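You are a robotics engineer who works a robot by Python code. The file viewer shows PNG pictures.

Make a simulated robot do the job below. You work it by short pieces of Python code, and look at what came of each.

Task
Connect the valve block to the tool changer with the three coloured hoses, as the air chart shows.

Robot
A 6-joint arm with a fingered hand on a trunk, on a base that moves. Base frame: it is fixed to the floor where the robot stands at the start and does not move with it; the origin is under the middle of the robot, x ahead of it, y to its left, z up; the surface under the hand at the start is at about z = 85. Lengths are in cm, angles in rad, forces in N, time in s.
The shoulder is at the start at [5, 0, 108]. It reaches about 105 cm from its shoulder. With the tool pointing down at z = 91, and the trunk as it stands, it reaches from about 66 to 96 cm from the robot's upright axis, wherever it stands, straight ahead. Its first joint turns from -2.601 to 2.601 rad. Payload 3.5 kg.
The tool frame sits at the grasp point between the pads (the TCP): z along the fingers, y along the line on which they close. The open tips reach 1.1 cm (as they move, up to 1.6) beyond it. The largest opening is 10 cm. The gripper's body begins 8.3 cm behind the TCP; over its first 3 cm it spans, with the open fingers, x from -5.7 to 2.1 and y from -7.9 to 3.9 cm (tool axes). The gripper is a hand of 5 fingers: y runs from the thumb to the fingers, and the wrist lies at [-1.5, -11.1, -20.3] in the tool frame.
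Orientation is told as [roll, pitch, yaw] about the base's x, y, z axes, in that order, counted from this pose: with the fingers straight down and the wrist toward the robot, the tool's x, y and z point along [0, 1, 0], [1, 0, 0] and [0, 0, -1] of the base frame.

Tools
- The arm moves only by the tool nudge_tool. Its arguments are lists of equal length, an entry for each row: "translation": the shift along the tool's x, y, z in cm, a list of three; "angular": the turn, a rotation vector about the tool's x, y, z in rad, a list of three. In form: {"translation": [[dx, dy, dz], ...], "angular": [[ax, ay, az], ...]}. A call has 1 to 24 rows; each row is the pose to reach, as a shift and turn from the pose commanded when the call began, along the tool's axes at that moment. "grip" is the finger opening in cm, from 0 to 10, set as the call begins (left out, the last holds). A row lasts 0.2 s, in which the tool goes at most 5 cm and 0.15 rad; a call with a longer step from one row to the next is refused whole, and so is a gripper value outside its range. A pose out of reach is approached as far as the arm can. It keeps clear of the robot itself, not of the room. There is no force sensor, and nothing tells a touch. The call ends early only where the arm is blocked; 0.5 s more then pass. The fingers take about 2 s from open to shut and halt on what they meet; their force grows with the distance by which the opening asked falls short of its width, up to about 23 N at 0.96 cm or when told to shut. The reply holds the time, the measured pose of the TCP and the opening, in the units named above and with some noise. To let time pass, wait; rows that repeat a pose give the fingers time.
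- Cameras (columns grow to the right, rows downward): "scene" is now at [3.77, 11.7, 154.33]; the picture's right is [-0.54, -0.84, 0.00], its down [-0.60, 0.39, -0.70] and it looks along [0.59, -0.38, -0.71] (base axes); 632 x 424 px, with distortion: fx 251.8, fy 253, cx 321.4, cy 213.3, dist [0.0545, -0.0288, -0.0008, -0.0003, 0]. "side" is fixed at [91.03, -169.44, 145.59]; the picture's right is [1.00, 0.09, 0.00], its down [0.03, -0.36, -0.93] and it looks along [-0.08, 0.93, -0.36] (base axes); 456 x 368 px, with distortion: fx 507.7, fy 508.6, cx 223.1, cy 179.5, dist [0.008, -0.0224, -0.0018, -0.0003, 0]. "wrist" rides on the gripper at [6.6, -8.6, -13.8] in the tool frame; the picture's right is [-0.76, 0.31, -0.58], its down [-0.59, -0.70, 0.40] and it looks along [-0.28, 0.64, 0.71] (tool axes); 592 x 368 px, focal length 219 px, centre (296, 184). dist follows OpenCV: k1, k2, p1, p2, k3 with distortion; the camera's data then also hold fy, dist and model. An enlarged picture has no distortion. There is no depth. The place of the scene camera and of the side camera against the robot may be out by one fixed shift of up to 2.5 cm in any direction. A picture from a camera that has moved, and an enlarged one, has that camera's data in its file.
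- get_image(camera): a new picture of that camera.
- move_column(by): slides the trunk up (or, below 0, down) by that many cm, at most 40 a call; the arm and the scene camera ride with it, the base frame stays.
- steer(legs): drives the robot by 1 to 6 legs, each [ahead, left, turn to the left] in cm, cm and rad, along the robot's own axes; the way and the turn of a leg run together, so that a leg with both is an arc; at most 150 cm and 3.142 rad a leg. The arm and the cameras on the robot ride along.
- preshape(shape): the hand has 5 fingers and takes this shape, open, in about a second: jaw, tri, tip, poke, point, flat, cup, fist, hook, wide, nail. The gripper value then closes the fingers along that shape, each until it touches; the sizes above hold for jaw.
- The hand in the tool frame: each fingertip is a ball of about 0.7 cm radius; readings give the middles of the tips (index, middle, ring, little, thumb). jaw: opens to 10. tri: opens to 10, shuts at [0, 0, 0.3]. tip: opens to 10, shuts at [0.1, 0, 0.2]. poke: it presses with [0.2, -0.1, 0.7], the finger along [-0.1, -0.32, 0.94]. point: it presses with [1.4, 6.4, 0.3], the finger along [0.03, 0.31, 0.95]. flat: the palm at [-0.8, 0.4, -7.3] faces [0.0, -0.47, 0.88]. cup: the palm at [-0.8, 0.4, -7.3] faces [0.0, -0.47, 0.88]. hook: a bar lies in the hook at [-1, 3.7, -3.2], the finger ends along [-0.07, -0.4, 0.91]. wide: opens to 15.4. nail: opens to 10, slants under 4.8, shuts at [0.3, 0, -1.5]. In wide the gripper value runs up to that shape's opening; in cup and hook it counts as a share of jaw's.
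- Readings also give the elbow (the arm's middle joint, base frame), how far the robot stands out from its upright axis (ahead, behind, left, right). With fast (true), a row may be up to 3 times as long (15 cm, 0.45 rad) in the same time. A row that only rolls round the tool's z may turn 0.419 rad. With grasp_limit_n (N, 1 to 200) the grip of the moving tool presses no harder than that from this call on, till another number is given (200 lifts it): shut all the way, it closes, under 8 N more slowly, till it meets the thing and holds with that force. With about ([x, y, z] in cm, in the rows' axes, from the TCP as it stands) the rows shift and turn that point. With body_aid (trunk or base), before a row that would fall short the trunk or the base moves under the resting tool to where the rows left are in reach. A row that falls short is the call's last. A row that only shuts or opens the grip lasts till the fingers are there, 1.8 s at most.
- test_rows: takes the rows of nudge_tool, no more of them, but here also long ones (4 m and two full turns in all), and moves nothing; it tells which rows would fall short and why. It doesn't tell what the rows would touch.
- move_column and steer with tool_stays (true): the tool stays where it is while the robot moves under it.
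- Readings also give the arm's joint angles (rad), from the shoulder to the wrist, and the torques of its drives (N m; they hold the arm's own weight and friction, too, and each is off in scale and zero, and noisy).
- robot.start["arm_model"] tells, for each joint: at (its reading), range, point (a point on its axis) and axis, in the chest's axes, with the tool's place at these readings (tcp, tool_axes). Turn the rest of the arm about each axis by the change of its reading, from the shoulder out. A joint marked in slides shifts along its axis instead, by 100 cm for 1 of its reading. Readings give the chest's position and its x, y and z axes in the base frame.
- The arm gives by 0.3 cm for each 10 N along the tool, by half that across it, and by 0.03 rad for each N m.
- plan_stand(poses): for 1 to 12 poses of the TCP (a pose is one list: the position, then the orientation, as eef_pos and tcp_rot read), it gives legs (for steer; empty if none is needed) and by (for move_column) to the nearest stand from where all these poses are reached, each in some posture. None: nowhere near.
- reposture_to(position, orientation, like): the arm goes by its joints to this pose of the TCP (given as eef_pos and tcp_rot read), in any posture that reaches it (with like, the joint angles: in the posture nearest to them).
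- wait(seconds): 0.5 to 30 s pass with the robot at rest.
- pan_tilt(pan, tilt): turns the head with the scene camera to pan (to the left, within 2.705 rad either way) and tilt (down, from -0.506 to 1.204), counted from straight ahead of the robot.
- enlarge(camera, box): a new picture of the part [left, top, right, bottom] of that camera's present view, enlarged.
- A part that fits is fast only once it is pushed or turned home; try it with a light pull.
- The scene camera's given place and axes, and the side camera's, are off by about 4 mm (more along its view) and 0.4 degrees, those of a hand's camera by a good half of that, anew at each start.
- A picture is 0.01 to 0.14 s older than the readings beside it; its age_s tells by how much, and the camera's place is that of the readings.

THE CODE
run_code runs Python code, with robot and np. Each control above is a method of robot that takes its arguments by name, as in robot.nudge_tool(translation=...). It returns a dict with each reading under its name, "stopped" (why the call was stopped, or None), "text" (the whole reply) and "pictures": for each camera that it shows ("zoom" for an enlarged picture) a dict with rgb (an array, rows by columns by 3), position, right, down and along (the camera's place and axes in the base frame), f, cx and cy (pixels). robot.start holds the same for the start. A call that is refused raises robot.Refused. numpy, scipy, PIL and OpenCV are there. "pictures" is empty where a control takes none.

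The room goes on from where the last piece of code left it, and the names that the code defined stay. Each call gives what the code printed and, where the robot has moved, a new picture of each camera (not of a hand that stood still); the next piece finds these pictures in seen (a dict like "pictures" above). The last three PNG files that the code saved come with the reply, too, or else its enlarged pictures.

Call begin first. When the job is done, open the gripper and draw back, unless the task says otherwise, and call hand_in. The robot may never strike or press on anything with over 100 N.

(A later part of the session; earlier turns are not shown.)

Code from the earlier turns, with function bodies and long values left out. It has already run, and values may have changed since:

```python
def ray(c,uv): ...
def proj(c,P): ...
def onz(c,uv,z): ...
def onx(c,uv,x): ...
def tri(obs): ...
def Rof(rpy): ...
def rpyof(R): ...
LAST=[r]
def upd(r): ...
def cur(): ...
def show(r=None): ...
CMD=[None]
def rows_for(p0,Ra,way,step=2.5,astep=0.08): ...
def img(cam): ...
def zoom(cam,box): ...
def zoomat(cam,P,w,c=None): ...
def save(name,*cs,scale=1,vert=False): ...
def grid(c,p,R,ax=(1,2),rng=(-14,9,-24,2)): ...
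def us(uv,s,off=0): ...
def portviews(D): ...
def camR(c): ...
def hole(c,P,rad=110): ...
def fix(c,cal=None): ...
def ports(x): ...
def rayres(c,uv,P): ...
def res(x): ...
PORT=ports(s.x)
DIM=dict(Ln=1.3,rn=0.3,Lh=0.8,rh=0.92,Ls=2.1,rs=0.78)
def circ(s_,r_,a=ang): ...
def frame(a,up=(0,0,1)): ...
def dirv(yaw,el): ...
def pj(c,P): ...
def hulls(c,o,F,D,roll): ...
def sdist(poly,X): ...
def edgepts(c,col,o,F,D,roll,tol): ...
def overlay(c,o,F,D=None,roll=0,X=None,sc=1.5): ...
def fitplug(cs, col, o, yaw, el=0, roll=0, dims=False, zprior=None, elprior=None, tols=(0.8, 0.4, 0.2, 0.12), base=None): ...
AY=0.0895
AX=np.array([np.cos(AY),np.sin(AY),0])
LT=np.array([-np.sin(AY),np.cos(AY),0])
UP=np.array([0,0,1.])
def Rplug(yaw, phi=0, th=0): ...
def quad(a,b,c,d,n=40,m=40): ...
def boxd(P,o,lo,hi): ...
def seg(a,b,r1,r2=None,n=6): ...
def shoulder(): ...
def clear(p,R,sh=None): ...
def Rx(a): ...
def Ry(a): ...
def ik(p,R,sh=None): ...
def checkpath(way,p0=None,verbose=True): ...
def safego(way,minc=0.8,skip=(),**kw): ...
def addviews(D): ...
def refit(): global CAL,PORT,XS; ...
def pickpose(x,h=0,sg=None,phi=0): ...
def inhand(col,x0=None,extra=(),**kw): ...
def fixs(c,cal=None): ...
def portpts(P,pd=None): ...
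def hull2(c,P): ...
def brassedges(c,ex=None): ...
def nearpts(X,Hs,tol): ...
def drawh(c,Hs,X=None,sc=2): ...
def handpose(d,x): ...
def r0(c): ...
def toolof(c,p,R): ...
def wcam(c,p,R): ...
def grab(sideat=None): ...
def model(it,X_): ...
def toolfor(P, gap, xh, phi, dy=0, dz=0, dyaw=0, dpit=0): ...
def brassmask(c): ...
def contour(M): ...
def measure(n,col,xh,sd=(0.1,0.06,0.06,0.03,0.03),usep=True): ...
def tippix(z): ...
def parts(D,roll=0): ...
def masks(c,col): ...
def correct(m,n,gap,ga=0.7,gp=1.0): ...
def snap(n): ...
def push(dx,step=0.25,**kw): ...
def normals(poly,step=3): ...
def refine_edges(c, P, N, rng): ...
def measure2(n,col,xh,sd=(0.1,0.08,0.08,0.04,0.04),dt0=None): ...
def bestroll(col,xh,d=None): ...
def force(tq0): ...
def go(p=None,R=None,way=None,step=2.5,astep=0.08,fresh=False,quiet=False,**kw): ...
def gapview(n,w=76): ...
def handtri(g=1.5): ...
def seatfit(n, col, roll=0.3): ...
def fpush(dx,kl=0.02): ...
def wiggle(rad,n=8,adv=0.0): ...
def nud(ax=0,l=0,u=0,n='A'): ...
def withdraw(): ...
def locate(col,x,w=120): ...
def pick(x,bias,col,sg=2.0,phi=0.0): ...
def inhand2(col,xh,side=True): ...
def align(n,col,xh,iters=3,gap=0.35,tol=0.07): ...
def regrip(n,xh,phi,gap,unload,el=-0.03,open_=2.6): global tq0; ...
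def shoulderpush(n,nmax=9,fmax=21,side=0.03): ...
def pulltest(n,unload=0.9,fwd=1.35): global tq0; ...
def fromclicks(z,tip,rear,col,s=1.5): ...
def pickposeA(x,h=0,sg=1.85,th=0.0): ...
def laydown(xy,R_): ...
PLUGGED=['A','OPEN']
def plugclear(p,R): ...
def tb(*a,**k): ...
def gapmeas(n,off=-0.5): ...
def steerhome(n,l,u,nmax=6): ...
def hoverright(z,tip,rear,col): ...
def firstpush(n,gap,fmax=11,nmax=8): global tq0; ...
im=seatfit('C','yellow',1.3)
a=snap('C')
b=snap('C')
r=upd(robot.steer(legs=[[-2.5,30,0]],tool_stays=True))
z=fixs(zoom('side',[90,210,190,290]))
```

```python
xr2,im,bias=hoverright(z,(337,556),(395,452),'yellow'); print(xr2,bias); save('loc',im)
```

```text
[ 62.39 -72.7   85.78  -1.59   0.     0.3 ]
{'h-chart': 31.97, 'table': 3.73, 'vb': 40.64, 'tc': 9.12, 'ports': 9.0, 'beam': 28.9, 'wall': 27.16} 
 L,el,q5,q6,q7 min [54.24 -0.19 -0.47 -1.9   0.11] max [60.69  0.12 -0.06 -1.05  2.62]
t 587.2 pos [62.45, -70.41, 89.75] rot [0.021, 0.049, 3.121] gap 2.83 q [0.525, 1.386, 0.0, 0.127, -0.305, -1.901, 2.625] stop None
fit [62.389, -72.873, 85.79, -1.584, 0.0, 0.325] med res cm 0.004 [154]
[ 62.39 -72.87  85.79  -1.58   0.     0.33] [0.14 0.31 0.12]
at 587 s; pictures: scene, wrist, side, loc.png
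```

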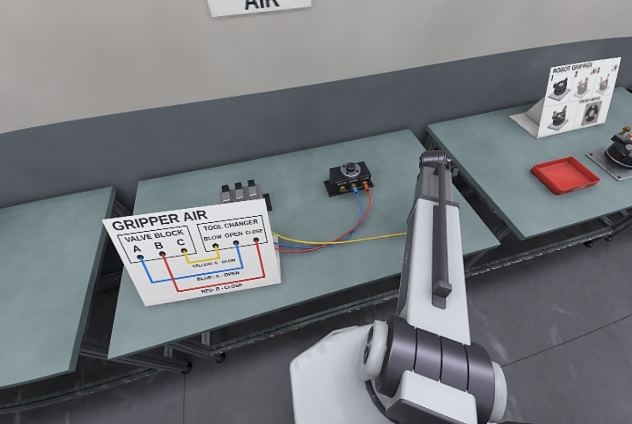

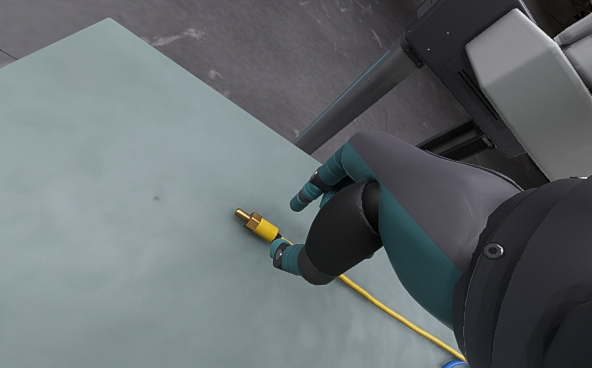

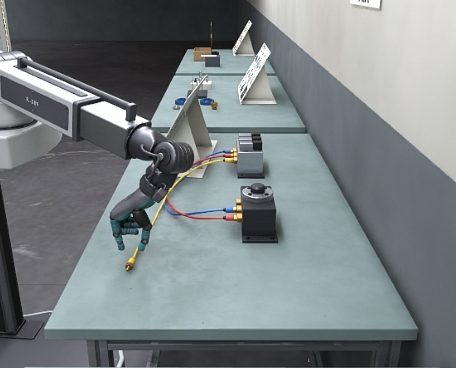

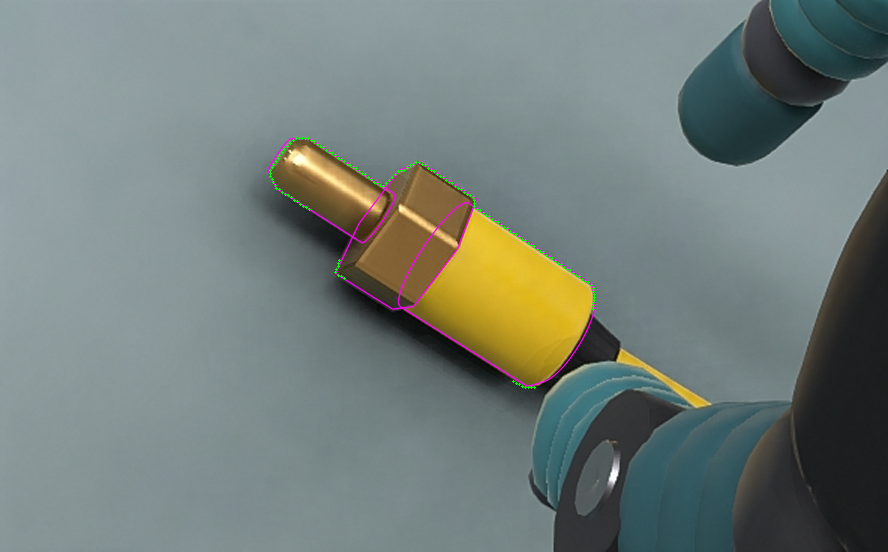

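```python
pp,Rp=pick(xr2,bias-[0,0,0.1],'yellow',sg=2.05)
xg=np.array([3.6,0,-0.3,0,-0.03,0]); xq=np.array([2.2,-0.35,-0.5,0,0,0])
for ph in [-0.1,0,0.1,0.2,0.3,0.4]:
    print('---',ph)
    for nm,t in [('in',toolfor(PORT['BLOW'],-1.0,xq,ph)),('home',toolfor(PORT['BLOW'],-DIM['Ln'],xg,ph))]:
        print(nm,t[0].round(1),plugclear(*t)['OPEN'],plugclear(*t)['CLOSE'],clear(*t))
print(PORT)
```

```text
{'h-chart': 47.81, 'table': 0.18, 'vb': 53.71, 'tc': 16.89, 'ports': 9.0, 'beam': 36.3, 'wall': 42.71} 
 L,el,q5,q6,q7 min [61.42 -0.25 -0.34 -1.9   2.62] max [62.52 -0.21 -0.32 -1.88  2.63]
t 588.5 pos [62.28, -70.95, 86.23] rot [0.019, -0.002, 3.131] gap 2.89 q [0.527, 1.323, 0.0, 0.147, -0.33, -1.883, 2.627] stop None
[[0.12, 1.65, 0.36], [-0.73, -1.54, -4.83], [-2.27, -1.93, -5.36], [-3.21, -1.68, -6.23], [-0.06, -0.74, 0.24]] 0.89
--- -0.1
in [ 81.8 -43.3  89.9] 1.94 6.17 {'h-chart': 12.78, 'table': 3.94, 'vb': 18.31, 'tc': 2.19, 'ports': 1.84, 'beam': 11.89, 'wall': 28.26, 'L': 60.14, 'q6': 1.45}
home [ 80.8 -43.8  89.7] 1.51 5.77 {'h-chart': 12.37, 'table': 3.67, 'vb': 18.89, 'tc': 3.28, 'ports': 2.8, 'beam': 12.09, 'wall': 29.65, 'L': 58.67, 'q6': 1.42}
--- 0
in [ 81.8 -43.4  90. ] 1.81 5.75 {'h-chart': 14.41, 'table': 4.14, 'vb': 20.61, 'tc': 2.17, 'ports': 1.84, 'beam': 13.25, 'wall': 28.26, 'L': 59.81, 'q6': 1.43}
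home [ 80.8 -43.8  89.7] 1.39 5.36 {'h-chart': 14.03, 'table': 3.83, 'vb': 21.11, 'tc': 3.24, 'ports': 2.8, 'beam': 13.46, 'wall': 29.65, 'L': 58.35, 'q6': 1.4}
--- 0.1
in [ 81.8 -43.4  90. ] 1.63 5.34 {'h-chart': 16.29, 'table': 4.06, 'vb': 22.92, 'tc': 2.16, 'ports': 1.84, 'beam': 14.73, 'wall': 28.26, 'L': 59.61, 'q6': 1.41}
home [ 80.8 -43.8  89.7] 1.2 4.98 {'h-chart': 15.92, 'table': 3.72, 'vb': 23.34, 'tc': 3.18, 'ports': 2.8, 'beam': 14.96, 'wall': 29.65, 'L': 58.16, 'q6': 1.38}
--- 0.2
in [ 81.8 -43.5  90. ] 1.26 4.94 {'h-chart': 18.32, 'table': 3.93, 'vb': 25.19, 'tc': 2.11, 'ports': 1.84, 'beam': 16.32, 'wall': 28.26, 'L': 59.55, 'q6': 1.4}
home [ 80.8 -43.8  89.7] 0.98 4.62 {'h-chart': 17.96, 'table': 3.56, 'vb': 25.55, 'tc': 3.14, 'ports': 2.72, 'beam': 16.57, 'wall': 29.65, 'L': 58.1, 'q6': 1.37}
--- 0.3
in [ 81.8 -43.5  90.1] 0.84 4.58 {'h-chart': 20.46, 'table': 3.81, 'vb': 26.72, 'tc': 2.06, 'ports': 1.84, 'beam': 17.99, 'wall': 28.26, 'L': 59.62, 'q6': 1.4}
home [ 80.9 -43.9  89.7] 0.69 4.3 {'h-chart': 20.1, 'table': 3.41, 'vb': 27.01, 'tc': 3.06, 'ports': 2.56, 'beam': 18.25, 'wall': 29.65, 'L': 58.18, 'q6': 1.36}
--- 0.4
in [ 81.8 -43.6  90.1] 0.41 4.25 {'h-chart': 22.67, 'table': 3.68, 'vb': 27.08, 'tc': 1.96, 'ports': 1.69, 'beam': 19.7, 'wall': 28.26, 'L': 59.82, 'q6': 1.4}
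home [ 80.9 -43.9  89.7] 0.39 4.03 {'h-chart': 22.3, 'table': 3.26, 'vb': 27.33, 'tc': 3.0, 'ports': 2.39, 'beam': 19.97, 'wall': 29.65, 'L': 58.39, 'q6': 1.36}
{'BLOW': array([ 84.44, -43.49,  89.49]), 'OPEN': array([ 84.86, -48.22,  89.49]), 'CLOSE': array([ 85.28, -52.95,  89.49]), 'A': array([80.54,  0.21, 89.49]), 'B': array([80.96, -4.52, 89.49]), 'C': array([81.39, -9.25, 89.49])}
at 593 s; pictures: scene, wrist, side
```

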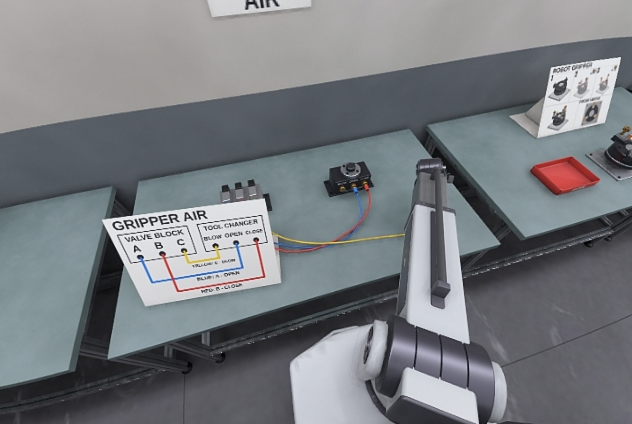

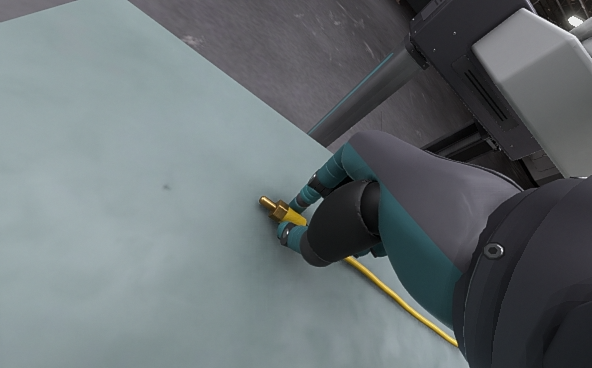

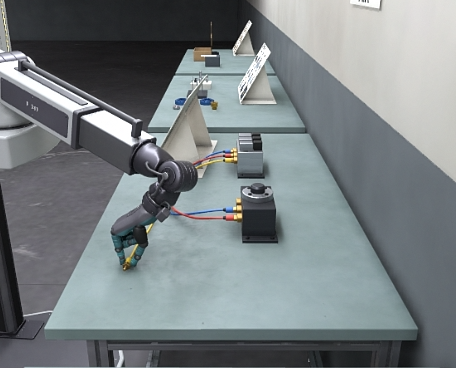

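```python
go(grip=0,grasp_limit_n=15,quiet=True); PH=0.1
safego([(pp+[0,0.8,2],Rp),(pp+[1,3,6],Rplug(-1.35,0.2))],skip=('table',),step=1.2)
print(LAST[0]['fingertips'])
safego([(np.array([68,-59,95.]),Rplug(-0.7,0.25)),(PORT['BLOW']-8*AX+5.5*UP,Rplug(AY,PH))],step=1.5)
xh,im=inhand2('yellow',np.array([2.05,-0.2,-0.45,0.03,0.02,0.7])); save('ih',im); print(LAST[0]['fingertips'])
```

```text
{'h-chart': 43.66, 'table': 1.18, 'vb': 52.97, 'tc': 17.06, 'ports': 9.0, 'beam': 36.19, 'wall': 42.64} 
 L,el,q5,q6,q7 min [55.78 -0.23 -0.33 -1.91  2.42] max [62.1  -0.14 -0.29 -1.77  2.63]
t 595.0 pos [63.22, -67.96, 92.19] rot [0.0, 0.197, -2.925] gap 0.89 q [0.494, 1.435, 0.0, 0.08, -0.291, -1.778, 2.424] stop None
[[0.05, 1.65, 0.3], [-0.78, -1.48, -4.85], [-2.42, -1.85, -5.47], [-3.18, -1.66, -6.32], [0.2, -0.66, 0.32]]
{'h-chart': 15.42, 'table': 6.19, 'vb': 26.48, 'tc': 8.3, 'ports': 8.26, 'beam': 15.12, 'wall': 33.6} 
 L,el,q5,q6,q7 min [51.9  -0.13 -0.55 -1.76  1.61] max [55.36 -0.08 -0.3  -1.47  2.38]
t 600.4 pos [76.71, -44.16, 95.12] rot [0.002, 0.101, -1.477] gap 0.89 q [-0.063, 1.471, 0.0, 0.058, -0.548, -1.47, 1.604] stop None
inhand [1.798, -0.736, -0.514, -0.057, 0.026, 0.512] side shift [-0.13 -0.01  0.02] 107 90
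[[0.05, 1.65, 0.3], [-0.78, -1.48, -4.85], [-2.42, -1.85, -5.47], [-3.18, -1.66, -6.32], [0.11, -0.64, 0.29]]
at 600 s; pictures: scene, wrist, side, ih.png
```

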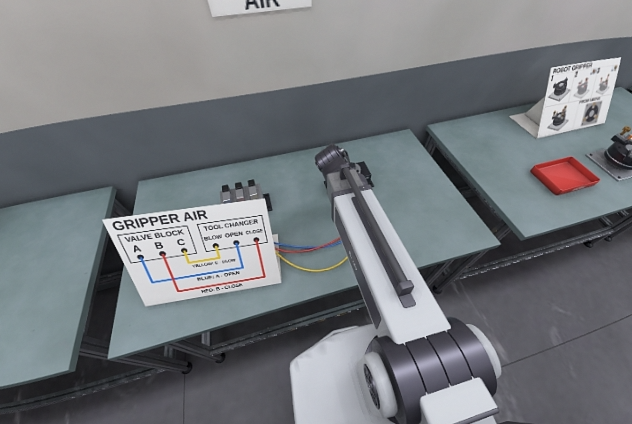

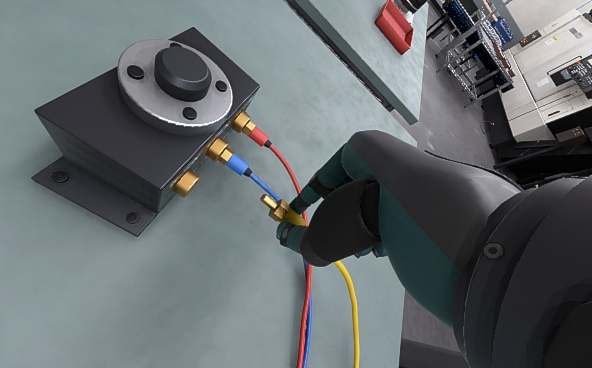

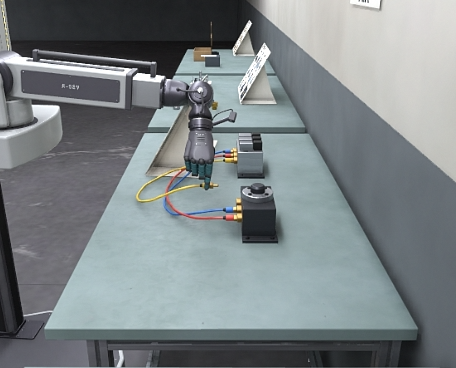

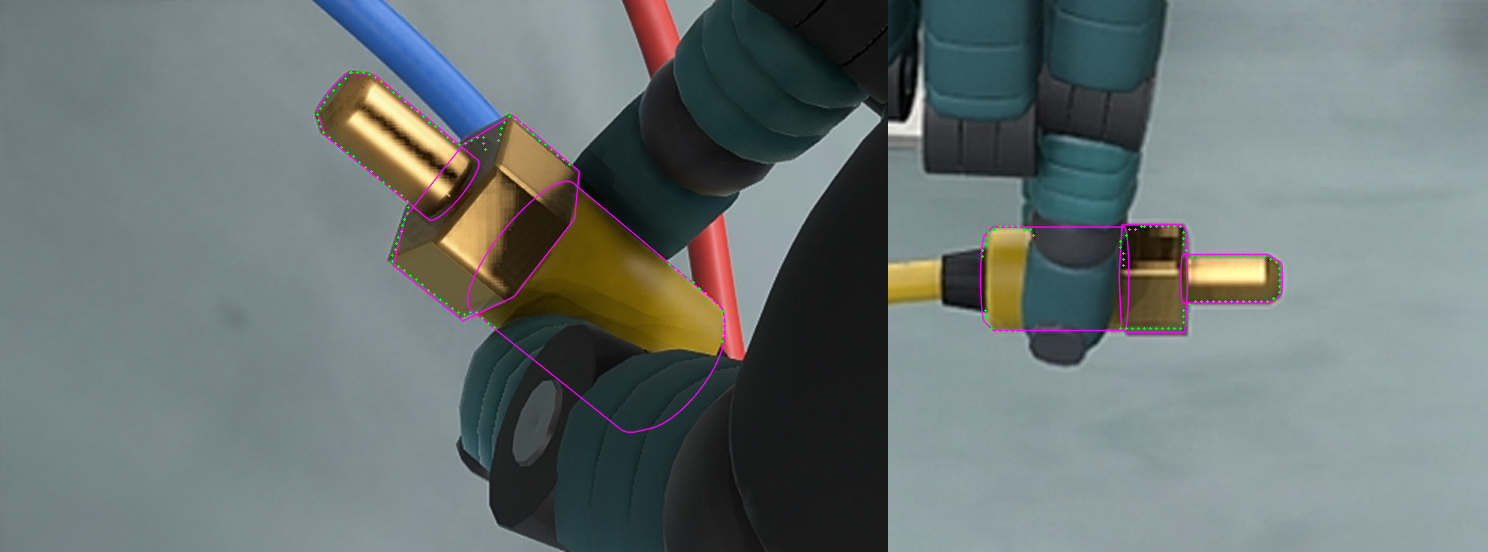

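```python
n='BLOW'; b_=cur()[0]-CMD[0][0]
t1=toolfor(PORT[n],1.6,xh,PH,dy=0.6,dz=2.0); t=toolfor(PORT[n],0.7,xh,PH)
print(plugclear(*t))
safego([(t1[0]-b_,t1[1]),(t[0]-b_-0.15*LT,t[1])],step=1.0)
m=align(n,'yellow',xh,iters=3); save('al',m['im'])
```

```text
{'A': 34.39, 'OPEN': 1.93, 'B': 30.48, 'CLOSE': 5.67, 'C': 26.78}
{'h-chart': 14.69, 'table': 4.02, 'vb': 23.31, 'tc': 3.39, 'ports': 3.17, 'beam': 14.21, 'wall': 29.99} 
 L,el,q5,q6,q7 min [54.65 -0.18 -0.55 -1.46  1.59] max [57.96 -0.12 -0.55 -1.39  1.6 ]
t 602.4 pos [80.15, -43.39, 90.06] rot [-0.02, 0.105, -1.424] gap 0.89 q [-0.068, 1.393, 0.0, 0.101, -0.55, -1.398, 1.588] stop None
BLOW tip(ax,left,up) [-1.02  0.03  0.04] axis left,up [0.03, -0.002] | dtool [-0.12  0.07  0.08] inhand [1.788, -0.681, -0.506, -0.027, 0.021, 0.284] 106 65 70
 fine: tip [-1.05  0.02  0.03] axis [0.027, -0.01] | dtool [-0.14  0.08  0.1 ] inhand [1.775, -0.693, -0.53, -0.031, 0.014, 0.275, 0.131, -1.644] 51 46 68
BLOW tip(ax,left,up) [-0.38  0.05  0.06] axis left,up [0.018, 0.01] | dtool [-0.19  0.03  0.05] inhand [1.779, -0.677, -0.51, -0.02, 0.025, 0.293] 105 60 71
 fine: tip [-0.41  0.05  0.05] axis [0.012, -0.001] | dtool [-0.2   0.06  0.12] inhand [1.764, -0.711, -0.563, -0.027, 0.014, 0.306, 0.266, -1.945] 51 46 67
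BLOW tip(ax,left,up) [-0.34  0.07  0.05] axis left,up [0.009, 0.009] | dtool [-0.18  0.04  0.05] inhand [1.774, -0.692, -0.535, -0.021, 0.021, 0.315] 105 64 71
 fine: tip [-0.36  0.07  0.05] axis [0.003, -0.001] | dtool [-0.19  0.06  0.1 ] inhand [1.769, -0.711, -0.566, -0.028, 0.012, 0.302, 0.114, -1.798] 51 46 67
BLOW tip(ax,left,up) [-0.31 -0.02 -0.01] axis left,up [0.006, 0.004] | dtool [-0.14  0.07 -0.01] inhand [1.778, -0.697, -0.54, -0.024, 0.017, 0.333] 105 66 65
 fine: tip [-0.32 -0.02 -0.01] axis [0.002, -0.007] | dtool [-0.15  0.08  0.02] inhand [1.781, -0.707, -0.558, -0.03, 0.007, 0.308, 0.041, -1.603] 43 46 59
at 604 s; pictures: scene, wrist, side, al.png
```

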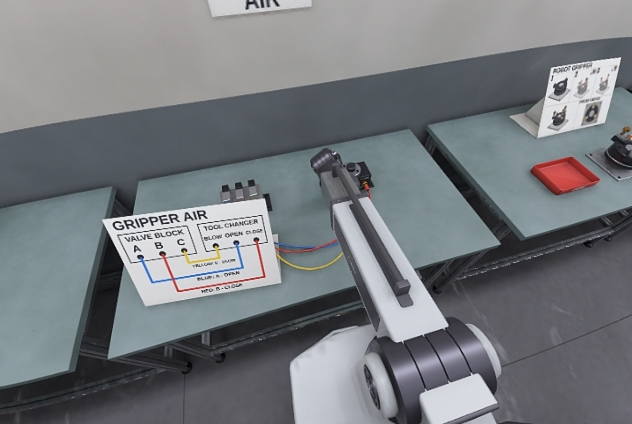

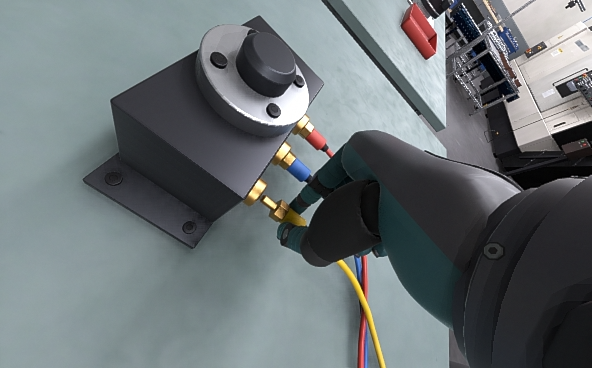

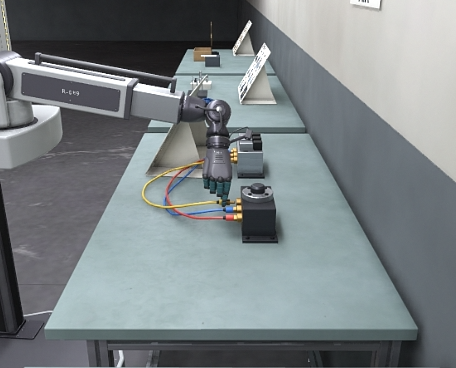

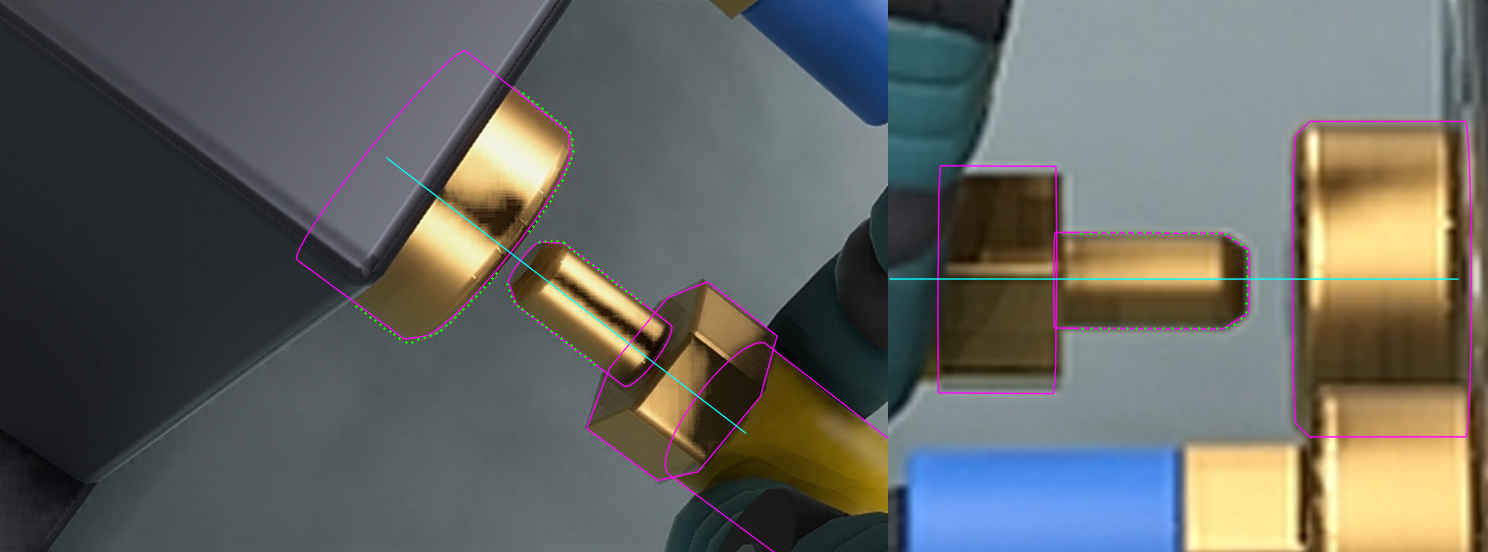

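```python
ims,ok=firstpush(n,-m['e'][0],fmax=8.5,nmax=6); print(ok); save('fp',*ims[-3:],vert=True)
```

```text
F [ 0.4  0.  -0.3] tcp [ 77.36 -50.4   89.95] tips [0.05, 1.65, 0.3] [0.03, -0.67, 0.34] gap [0.05, 1.13]
F [ 2.7  0.4 -0.1] tcp [ 77.53 -50.48  89.9 ] tips [0.05, 1.65, 0.3] [-0.05, -0.74, 0.28] gap [0.05, 1.03]
F [4.7 1.1 0.1] tcp [ 77.72 -50.51  89.97] tips [0.05, 1.65, 0.3] [-0.12, -0.75, 0.27] gap [0.03, 0.95, 1.87]
F [4.9 1.3 0.1] tcp [ 77.87 -50.43  90.07] tips [0.05, 1.65, 0.3] [-0.06, -0.59, 0.34] gap [0.05, 0.75, 1.67]
F [6.9 1.  0. ] tcp [ 78.01 -50.49  89.89] tips [0.05, 1.65, 0.3] [-0.06, -0.59, 0.34] gap [0.05, 0.63, 1.53]
F [9.  0.9 0.2] tcp [ 78.01 -50.46  89.95] tips [0.05, 1.65, 0.3] [-0.08, -0.72, 0.35] gap [0.05, 0.57, 1.47]
True
at 607 s; pictures: scene, wrist, side, fp.png
```

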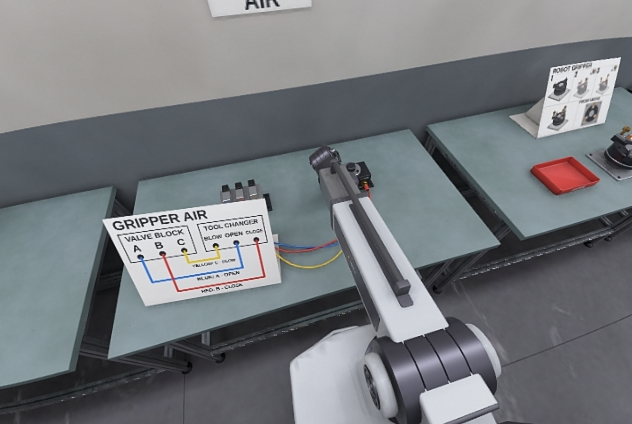

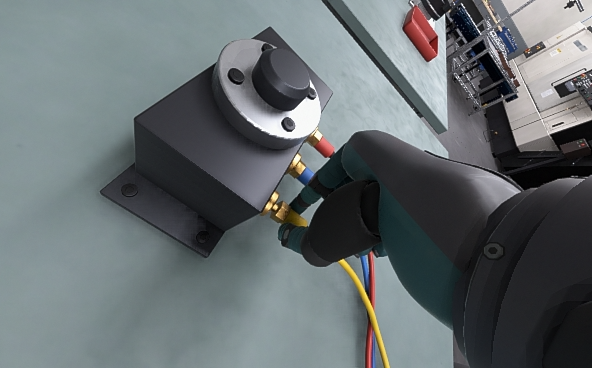

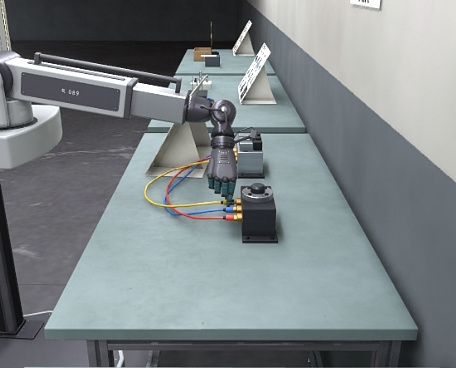

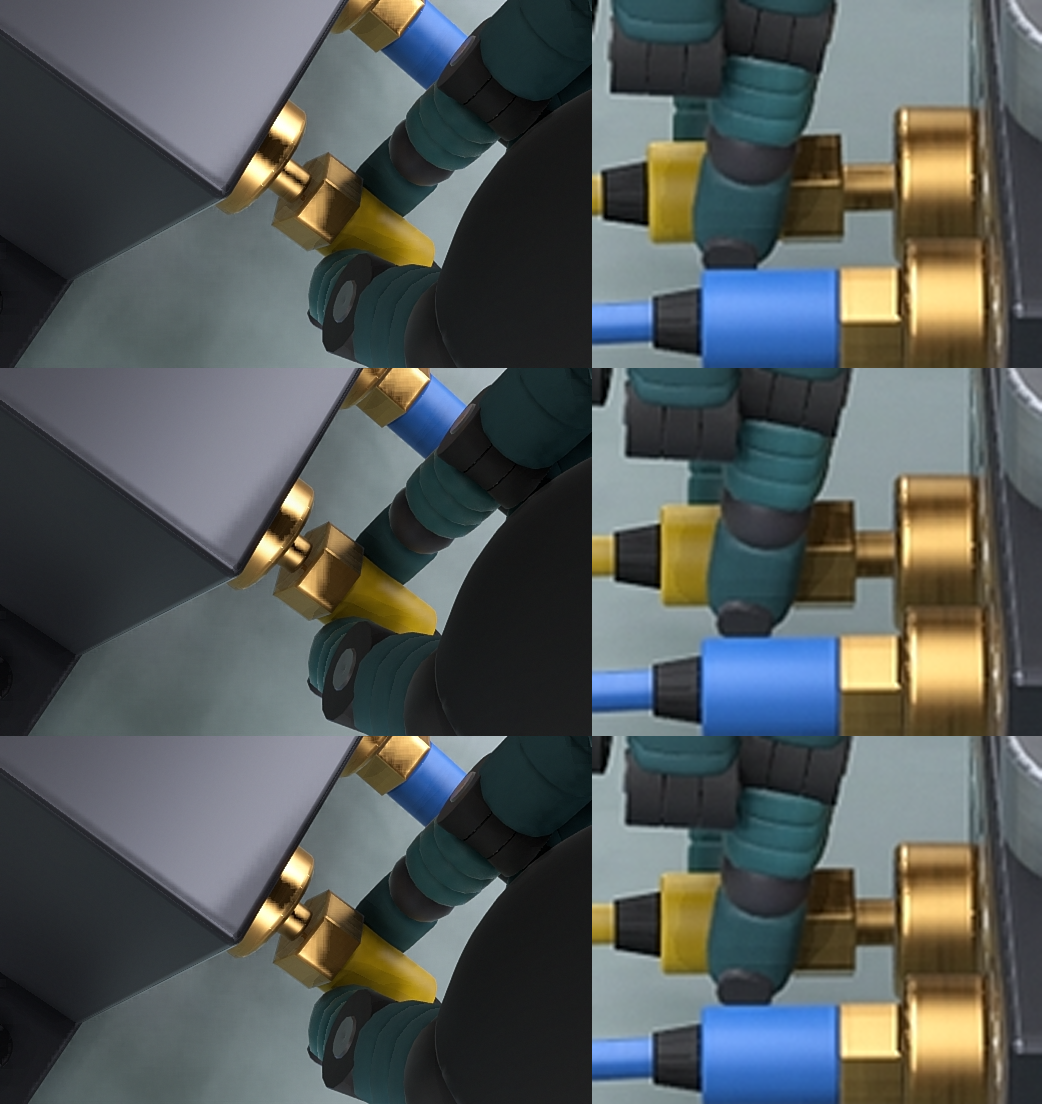

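```python
regrip(n,m['xh'],PH,0.52,0.55,open_=2.7)
seatfit.gap=0.5
im=seatfit(n,'yellow',0.3); save('rg',snap(n),im,vert=True); print(gapmeas(n),plugclear(*cur()))
```

```text
F [ 0.1  0.2 -1.6] tcp [ 77.95 -50.41  90.03] tips [0.07, 1.64, 0.32] [0.11, -0.75, 0.27] gap [0.05, 0.55, 1.59]
off [ 0.   -0.23 -0.31]
{'h-chart': 16.0, 'table': 3.41, 'vb': 23.09, 'tc': 2.57, 'ports': 2.28, 'beam': 14.93, 'wall': 28.99} 
 L,el,q5,q6,q7 min [57.91 -0.19 -0.56 -1.39  1.65] max [58.96 -0.18 -0.56 -1.37  1.67]
t 611.0 pos [80.4, -43.91, 89.64] rot [0.029, 0.098, -1.478] gap 2.56 q [-0.061, 1.382, 0.0, 0.099, -0.559, -1.374, 1.665] stop None
seat fit [-0.2  -0.03 -0.01  0.64  0.4  -0.01  0.01] hex front in tool [ 3.5  -0.08  0.26] axis in tool [1.0, 0.009, 0.019] grip pt [ 1.65 -0.1   0.23]
[0.05, 0.55] {'A': 34.52, 'OPEN': 1.17, 'B': 30.57, 'CLOSE': 5.02, 'C': 26.82}
at 612 s; pictures: scene, wrist, side, rg.png
```

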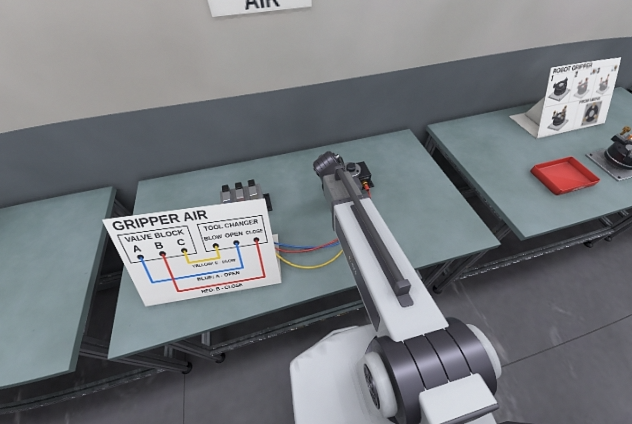

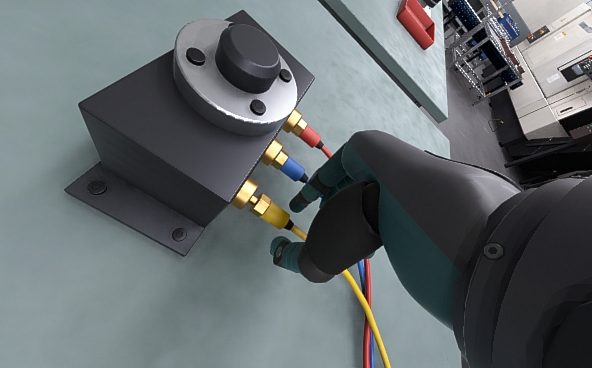

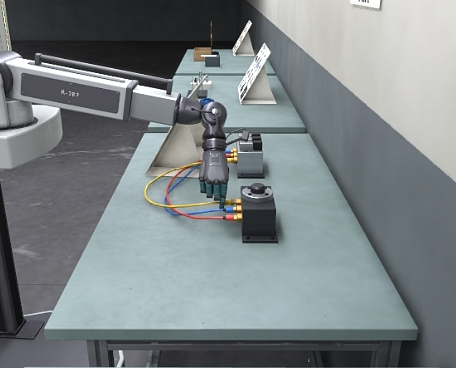

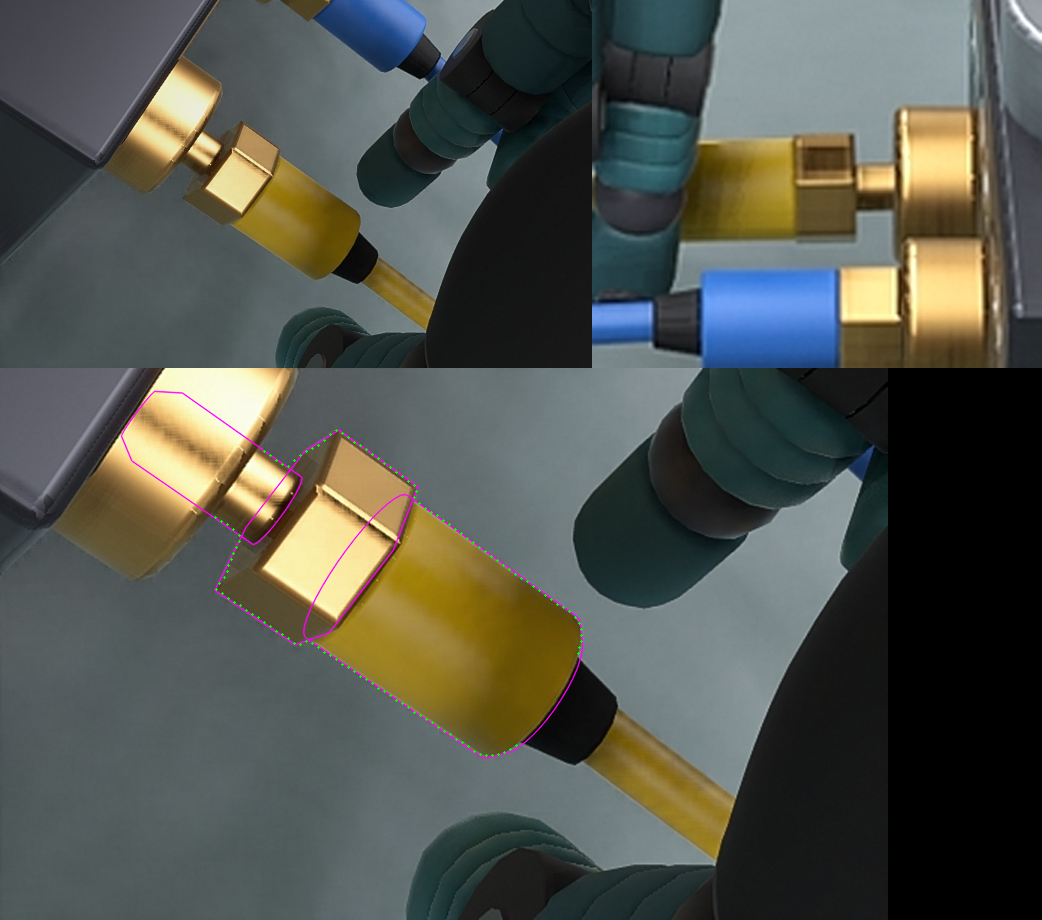

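```python
ims=shoulderpush(n,nmax=8,fmax=18,side=0.06); save('sp',*ims[-3:],vert=True)
```

```text
F [ 2.26 -2.47  0.46] [0.1, 1.02, 0.24] [-0.03, -0.81, 0.13]
F [ 5.6 -0.8  0.5] tcp [ 76.25 -50.79  89.62] tips [0.17, 1.21, 0.23] [-0.17, -0.76, 0.11] gap [0.05, 0.53]
F [10.1  0.2  1.5] tcp [ 76.39 -50.9   89.67] tips [0.11, 1.15, 0.2] [-0.16, -0.78, 0.11] gap [0.05, 0.51]
F [11.7  0.3  0.5] tcp [ 76.39 -50.92  89.67] tips [0.1, 1.27, 0.19] [-0.18, -0.71, 0.01] gap [0.05, 0.49]
F [14.4  1.   0.9] tcp [ 76.48 -50.8   89.57] tips [0.1, 1.27, 0.19] [-0.18, -0.71, 0.01] gap [0.05, 0.49]
F [12.   0.7  1.5] tcp [ 76.68 -50.76  89.49] tips [0.07, 1.43, 0.32] [-0.45, -0.75, -0.05] gap [0.05, 0.47]
F [10.6  0.6  1. ] tcp [ 76.93 -50.53  89.48] tips [0.07, 1.43, 0.32] [-0.55, -0.81, 0.01] gap [0.05, 0.49]
F [11.9 -0.2  1. ] tcp [ 77.02 -50.64  89.53] tips [0.07, 1.43, 0.32] [-0.62, -0.75, 0.0] gap [0.05, 0.47]
F [13.7 -0.3  0.9] tcp [ 77.27 -50.68  89.46] tips [0.07, 1.43, 0.32] [-0.83, -0.88, -0.01] gap [0.05, 0.45]
at 619 s; pictures: scene, wrist, side, sp.png
```

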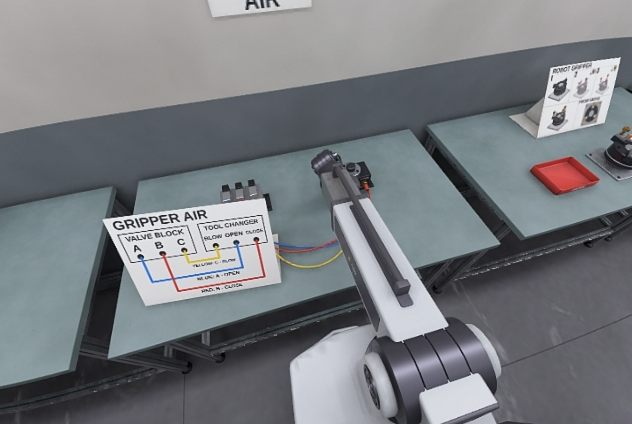

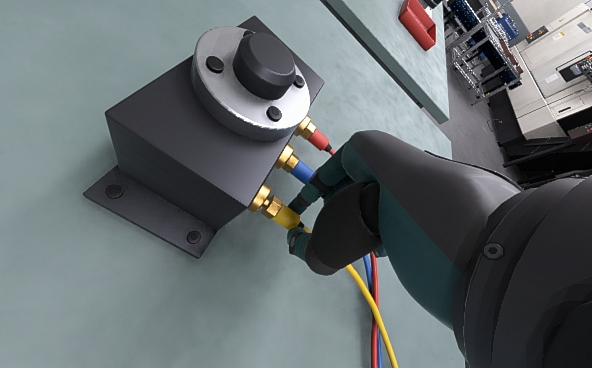

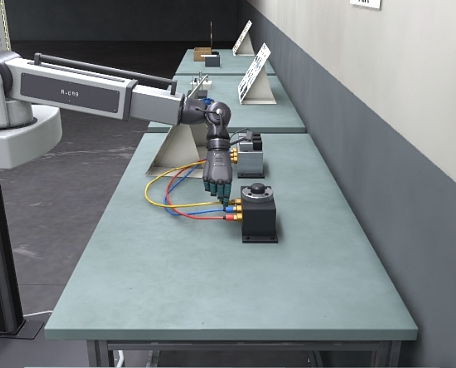

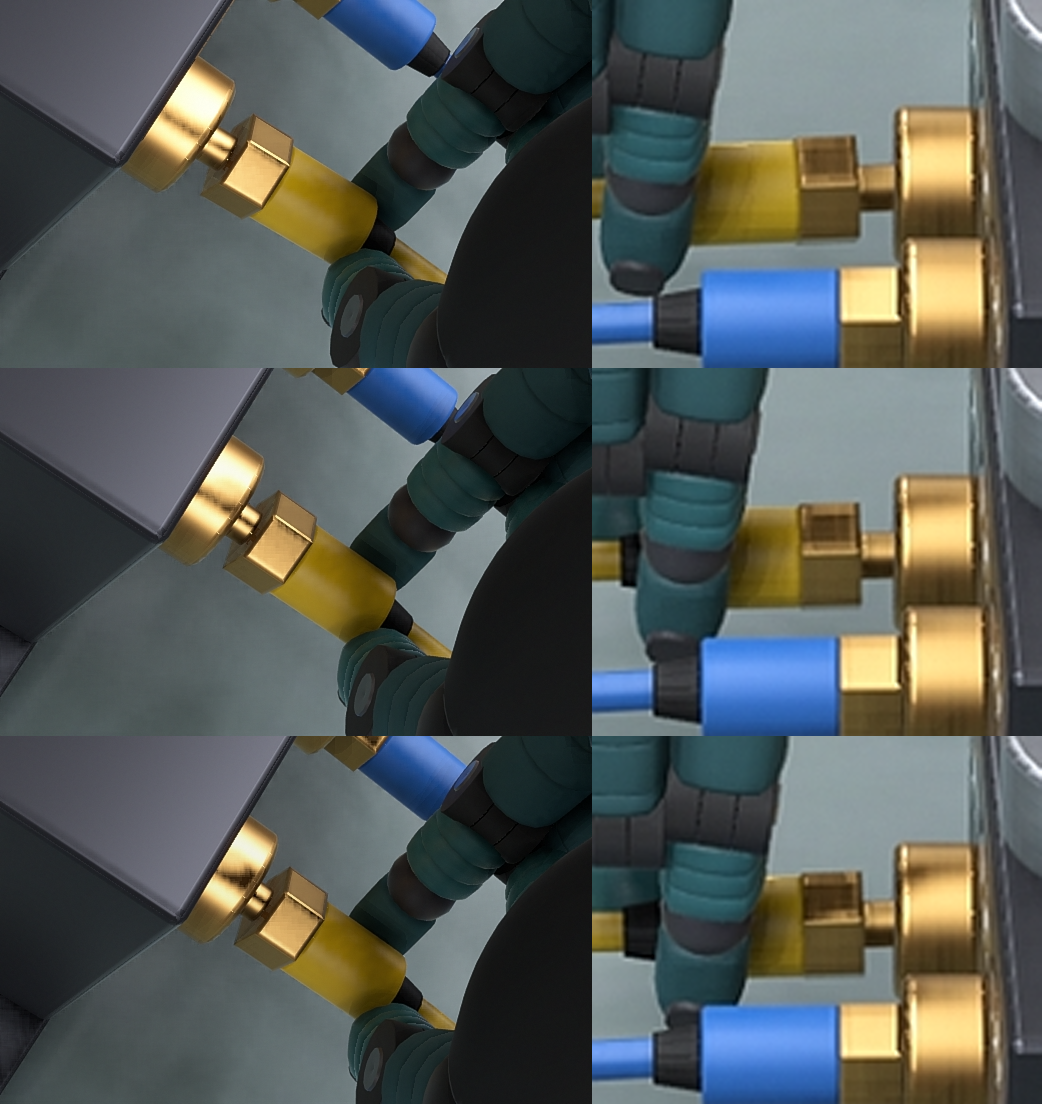

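```python
nud(-0.85,-0.1,0,n); go(grip=2.7,quiet=True)
nud(-0.6,-0.17,0.1,n)
tq0=np.mean([upd(robot.wait(seconds=0.5))['joint torques'] for i in range(2)],0)
seatfit.gap=0.5
im=seatfit(n,'yellow',0.4); save('rg',snap(n),im,vert=True); print(gapmeas(n),plugclear(*cur()))
```

```text
F [ 1.6 -1.7  1.2] tcp [ 76.76 -50.85  89.47] tips [0.22, 1.33, 0.31] [-0.4, -0.78, 0.05] gap [0.05, 0.43]
F [-0.2 -0.5  0.4] tcp [ 76.19 -50.87  89.71] tips [-0.03, 2.07, 0.42] [0.08, -2.27, 0.33] gap [0.05, 0.45]
seat fit [-0.22  0.02 -0.02  0.52  0.41 -0.    0.01] hex front in tool [3.65 0.03 0.34] axis in tool [1.0, 0.008, 0.021] grip pt [1.8  0.02 0.31]
[0.05, 0.45] {'A': 34.48, 'OPEN': 1.23, 'B': 30.53, 'CLOSE': 5.08, 'C': 26.79}
at 623 s; pictures: scene, wrist, side, rg.png
```

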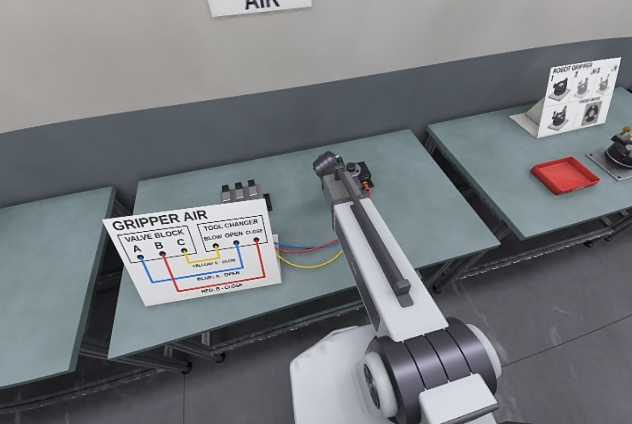

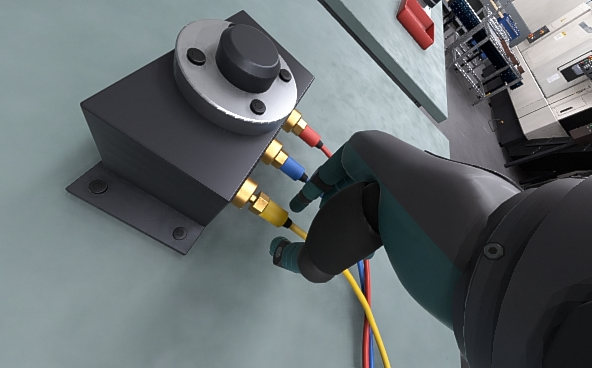

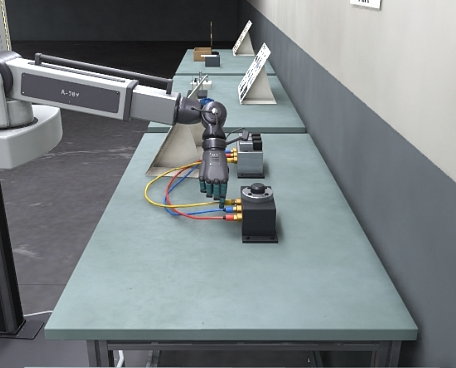

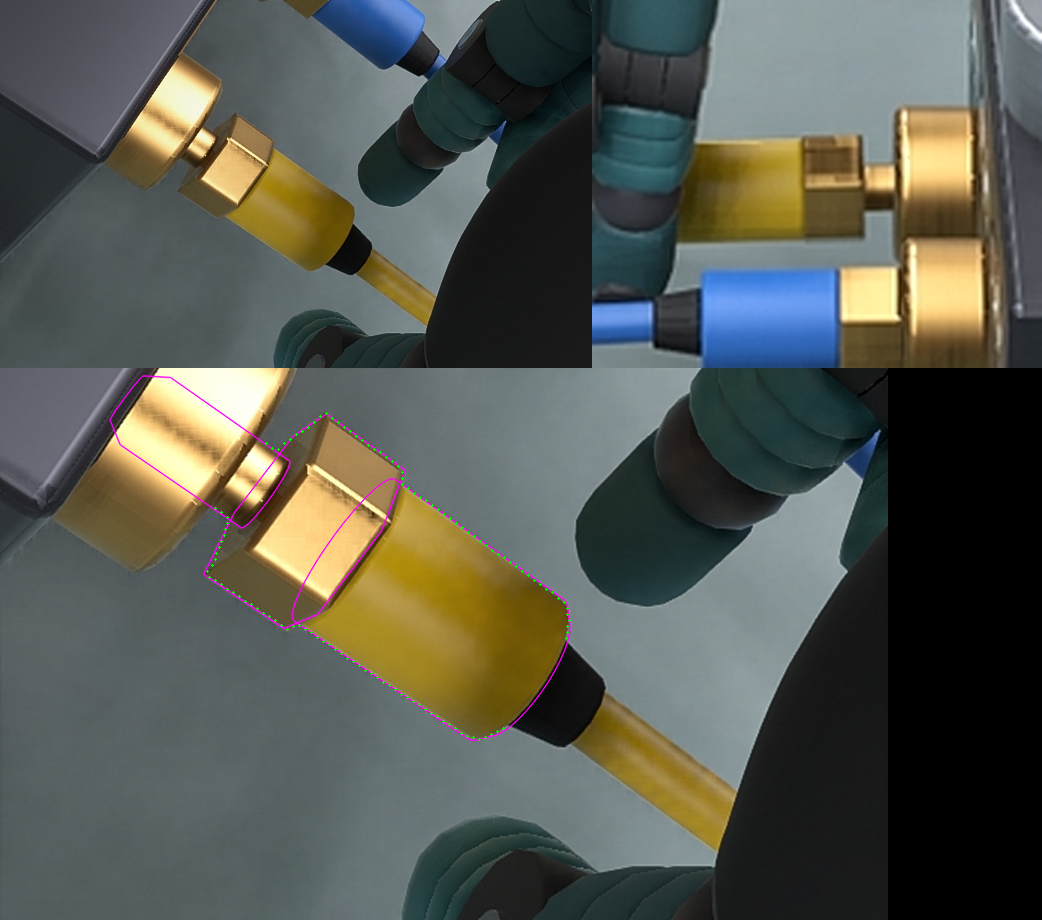

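```python
go(grip=0,grasp_limit_n=15,quiet=True); upd(robot.wait(seconds=0.7)); print('F',force(tq0),LAST[0]['fingertips'][0],LAST[0]['fingertips'][4]); ims=[snap(n)]
for i in range(7):
    f=nud(0.18,0.075,0.035,n)
    if i%2==1: ims.append(snap(n))
    if f[0]>15.5 or LAST[0]['fingertips'][4][0]<-0.4: break
ims.append(snap(n)); save('sp',*ims[-3:],vert=True)
```

```text
F [ 0.05 -0.14  0.39] [0.05, 1.66, 0.27] [-0.04, -1.37, 0.24]
F [0.7 0.5 0.5] tcp [ 76.33 -50.88  89.62] tips [0.15, 1.23, 0.31] [-0.04, -1.37, 0.24] gap [0.05, 0.45]
F [7.3 0.9 0.8] tcp [ 76.29 -50.9   89.75] tips [0.07, 0.89, 0.2] [0.02, -0.92, 0.23] gap [0.05, 0.45]
F [13.6  1.6 -0.1] tcp [ 76.26 -50.72  89.84] tips [0.07, 0.89, 0.2] [0.03, -0.81, 0.2] gap [0.05, 0.45]
F [14.8  2.7  1.4] tcp [ 76.28 -50.71  89.84] tips [0.07, 0.89, 0.2] [0.03, -0.81, 0.2] gap [0.05, 0.43]
F [12.8  3.   1.3] tcp [ 76.74 -50.66  89.92] tips [0.07, 0.89, 0.2] [0.03, -0.81, 0.2] gap [0.05, 0.17]
F [15.8  4.2  1. ] tcp [ 76.88 -50.53  89.9 ] tips [0.1, 0.96, 0.25] [0.03, -0.81, 0.2] gap []
at 633 s; pictures: scene, wrist, side, sp.png
```

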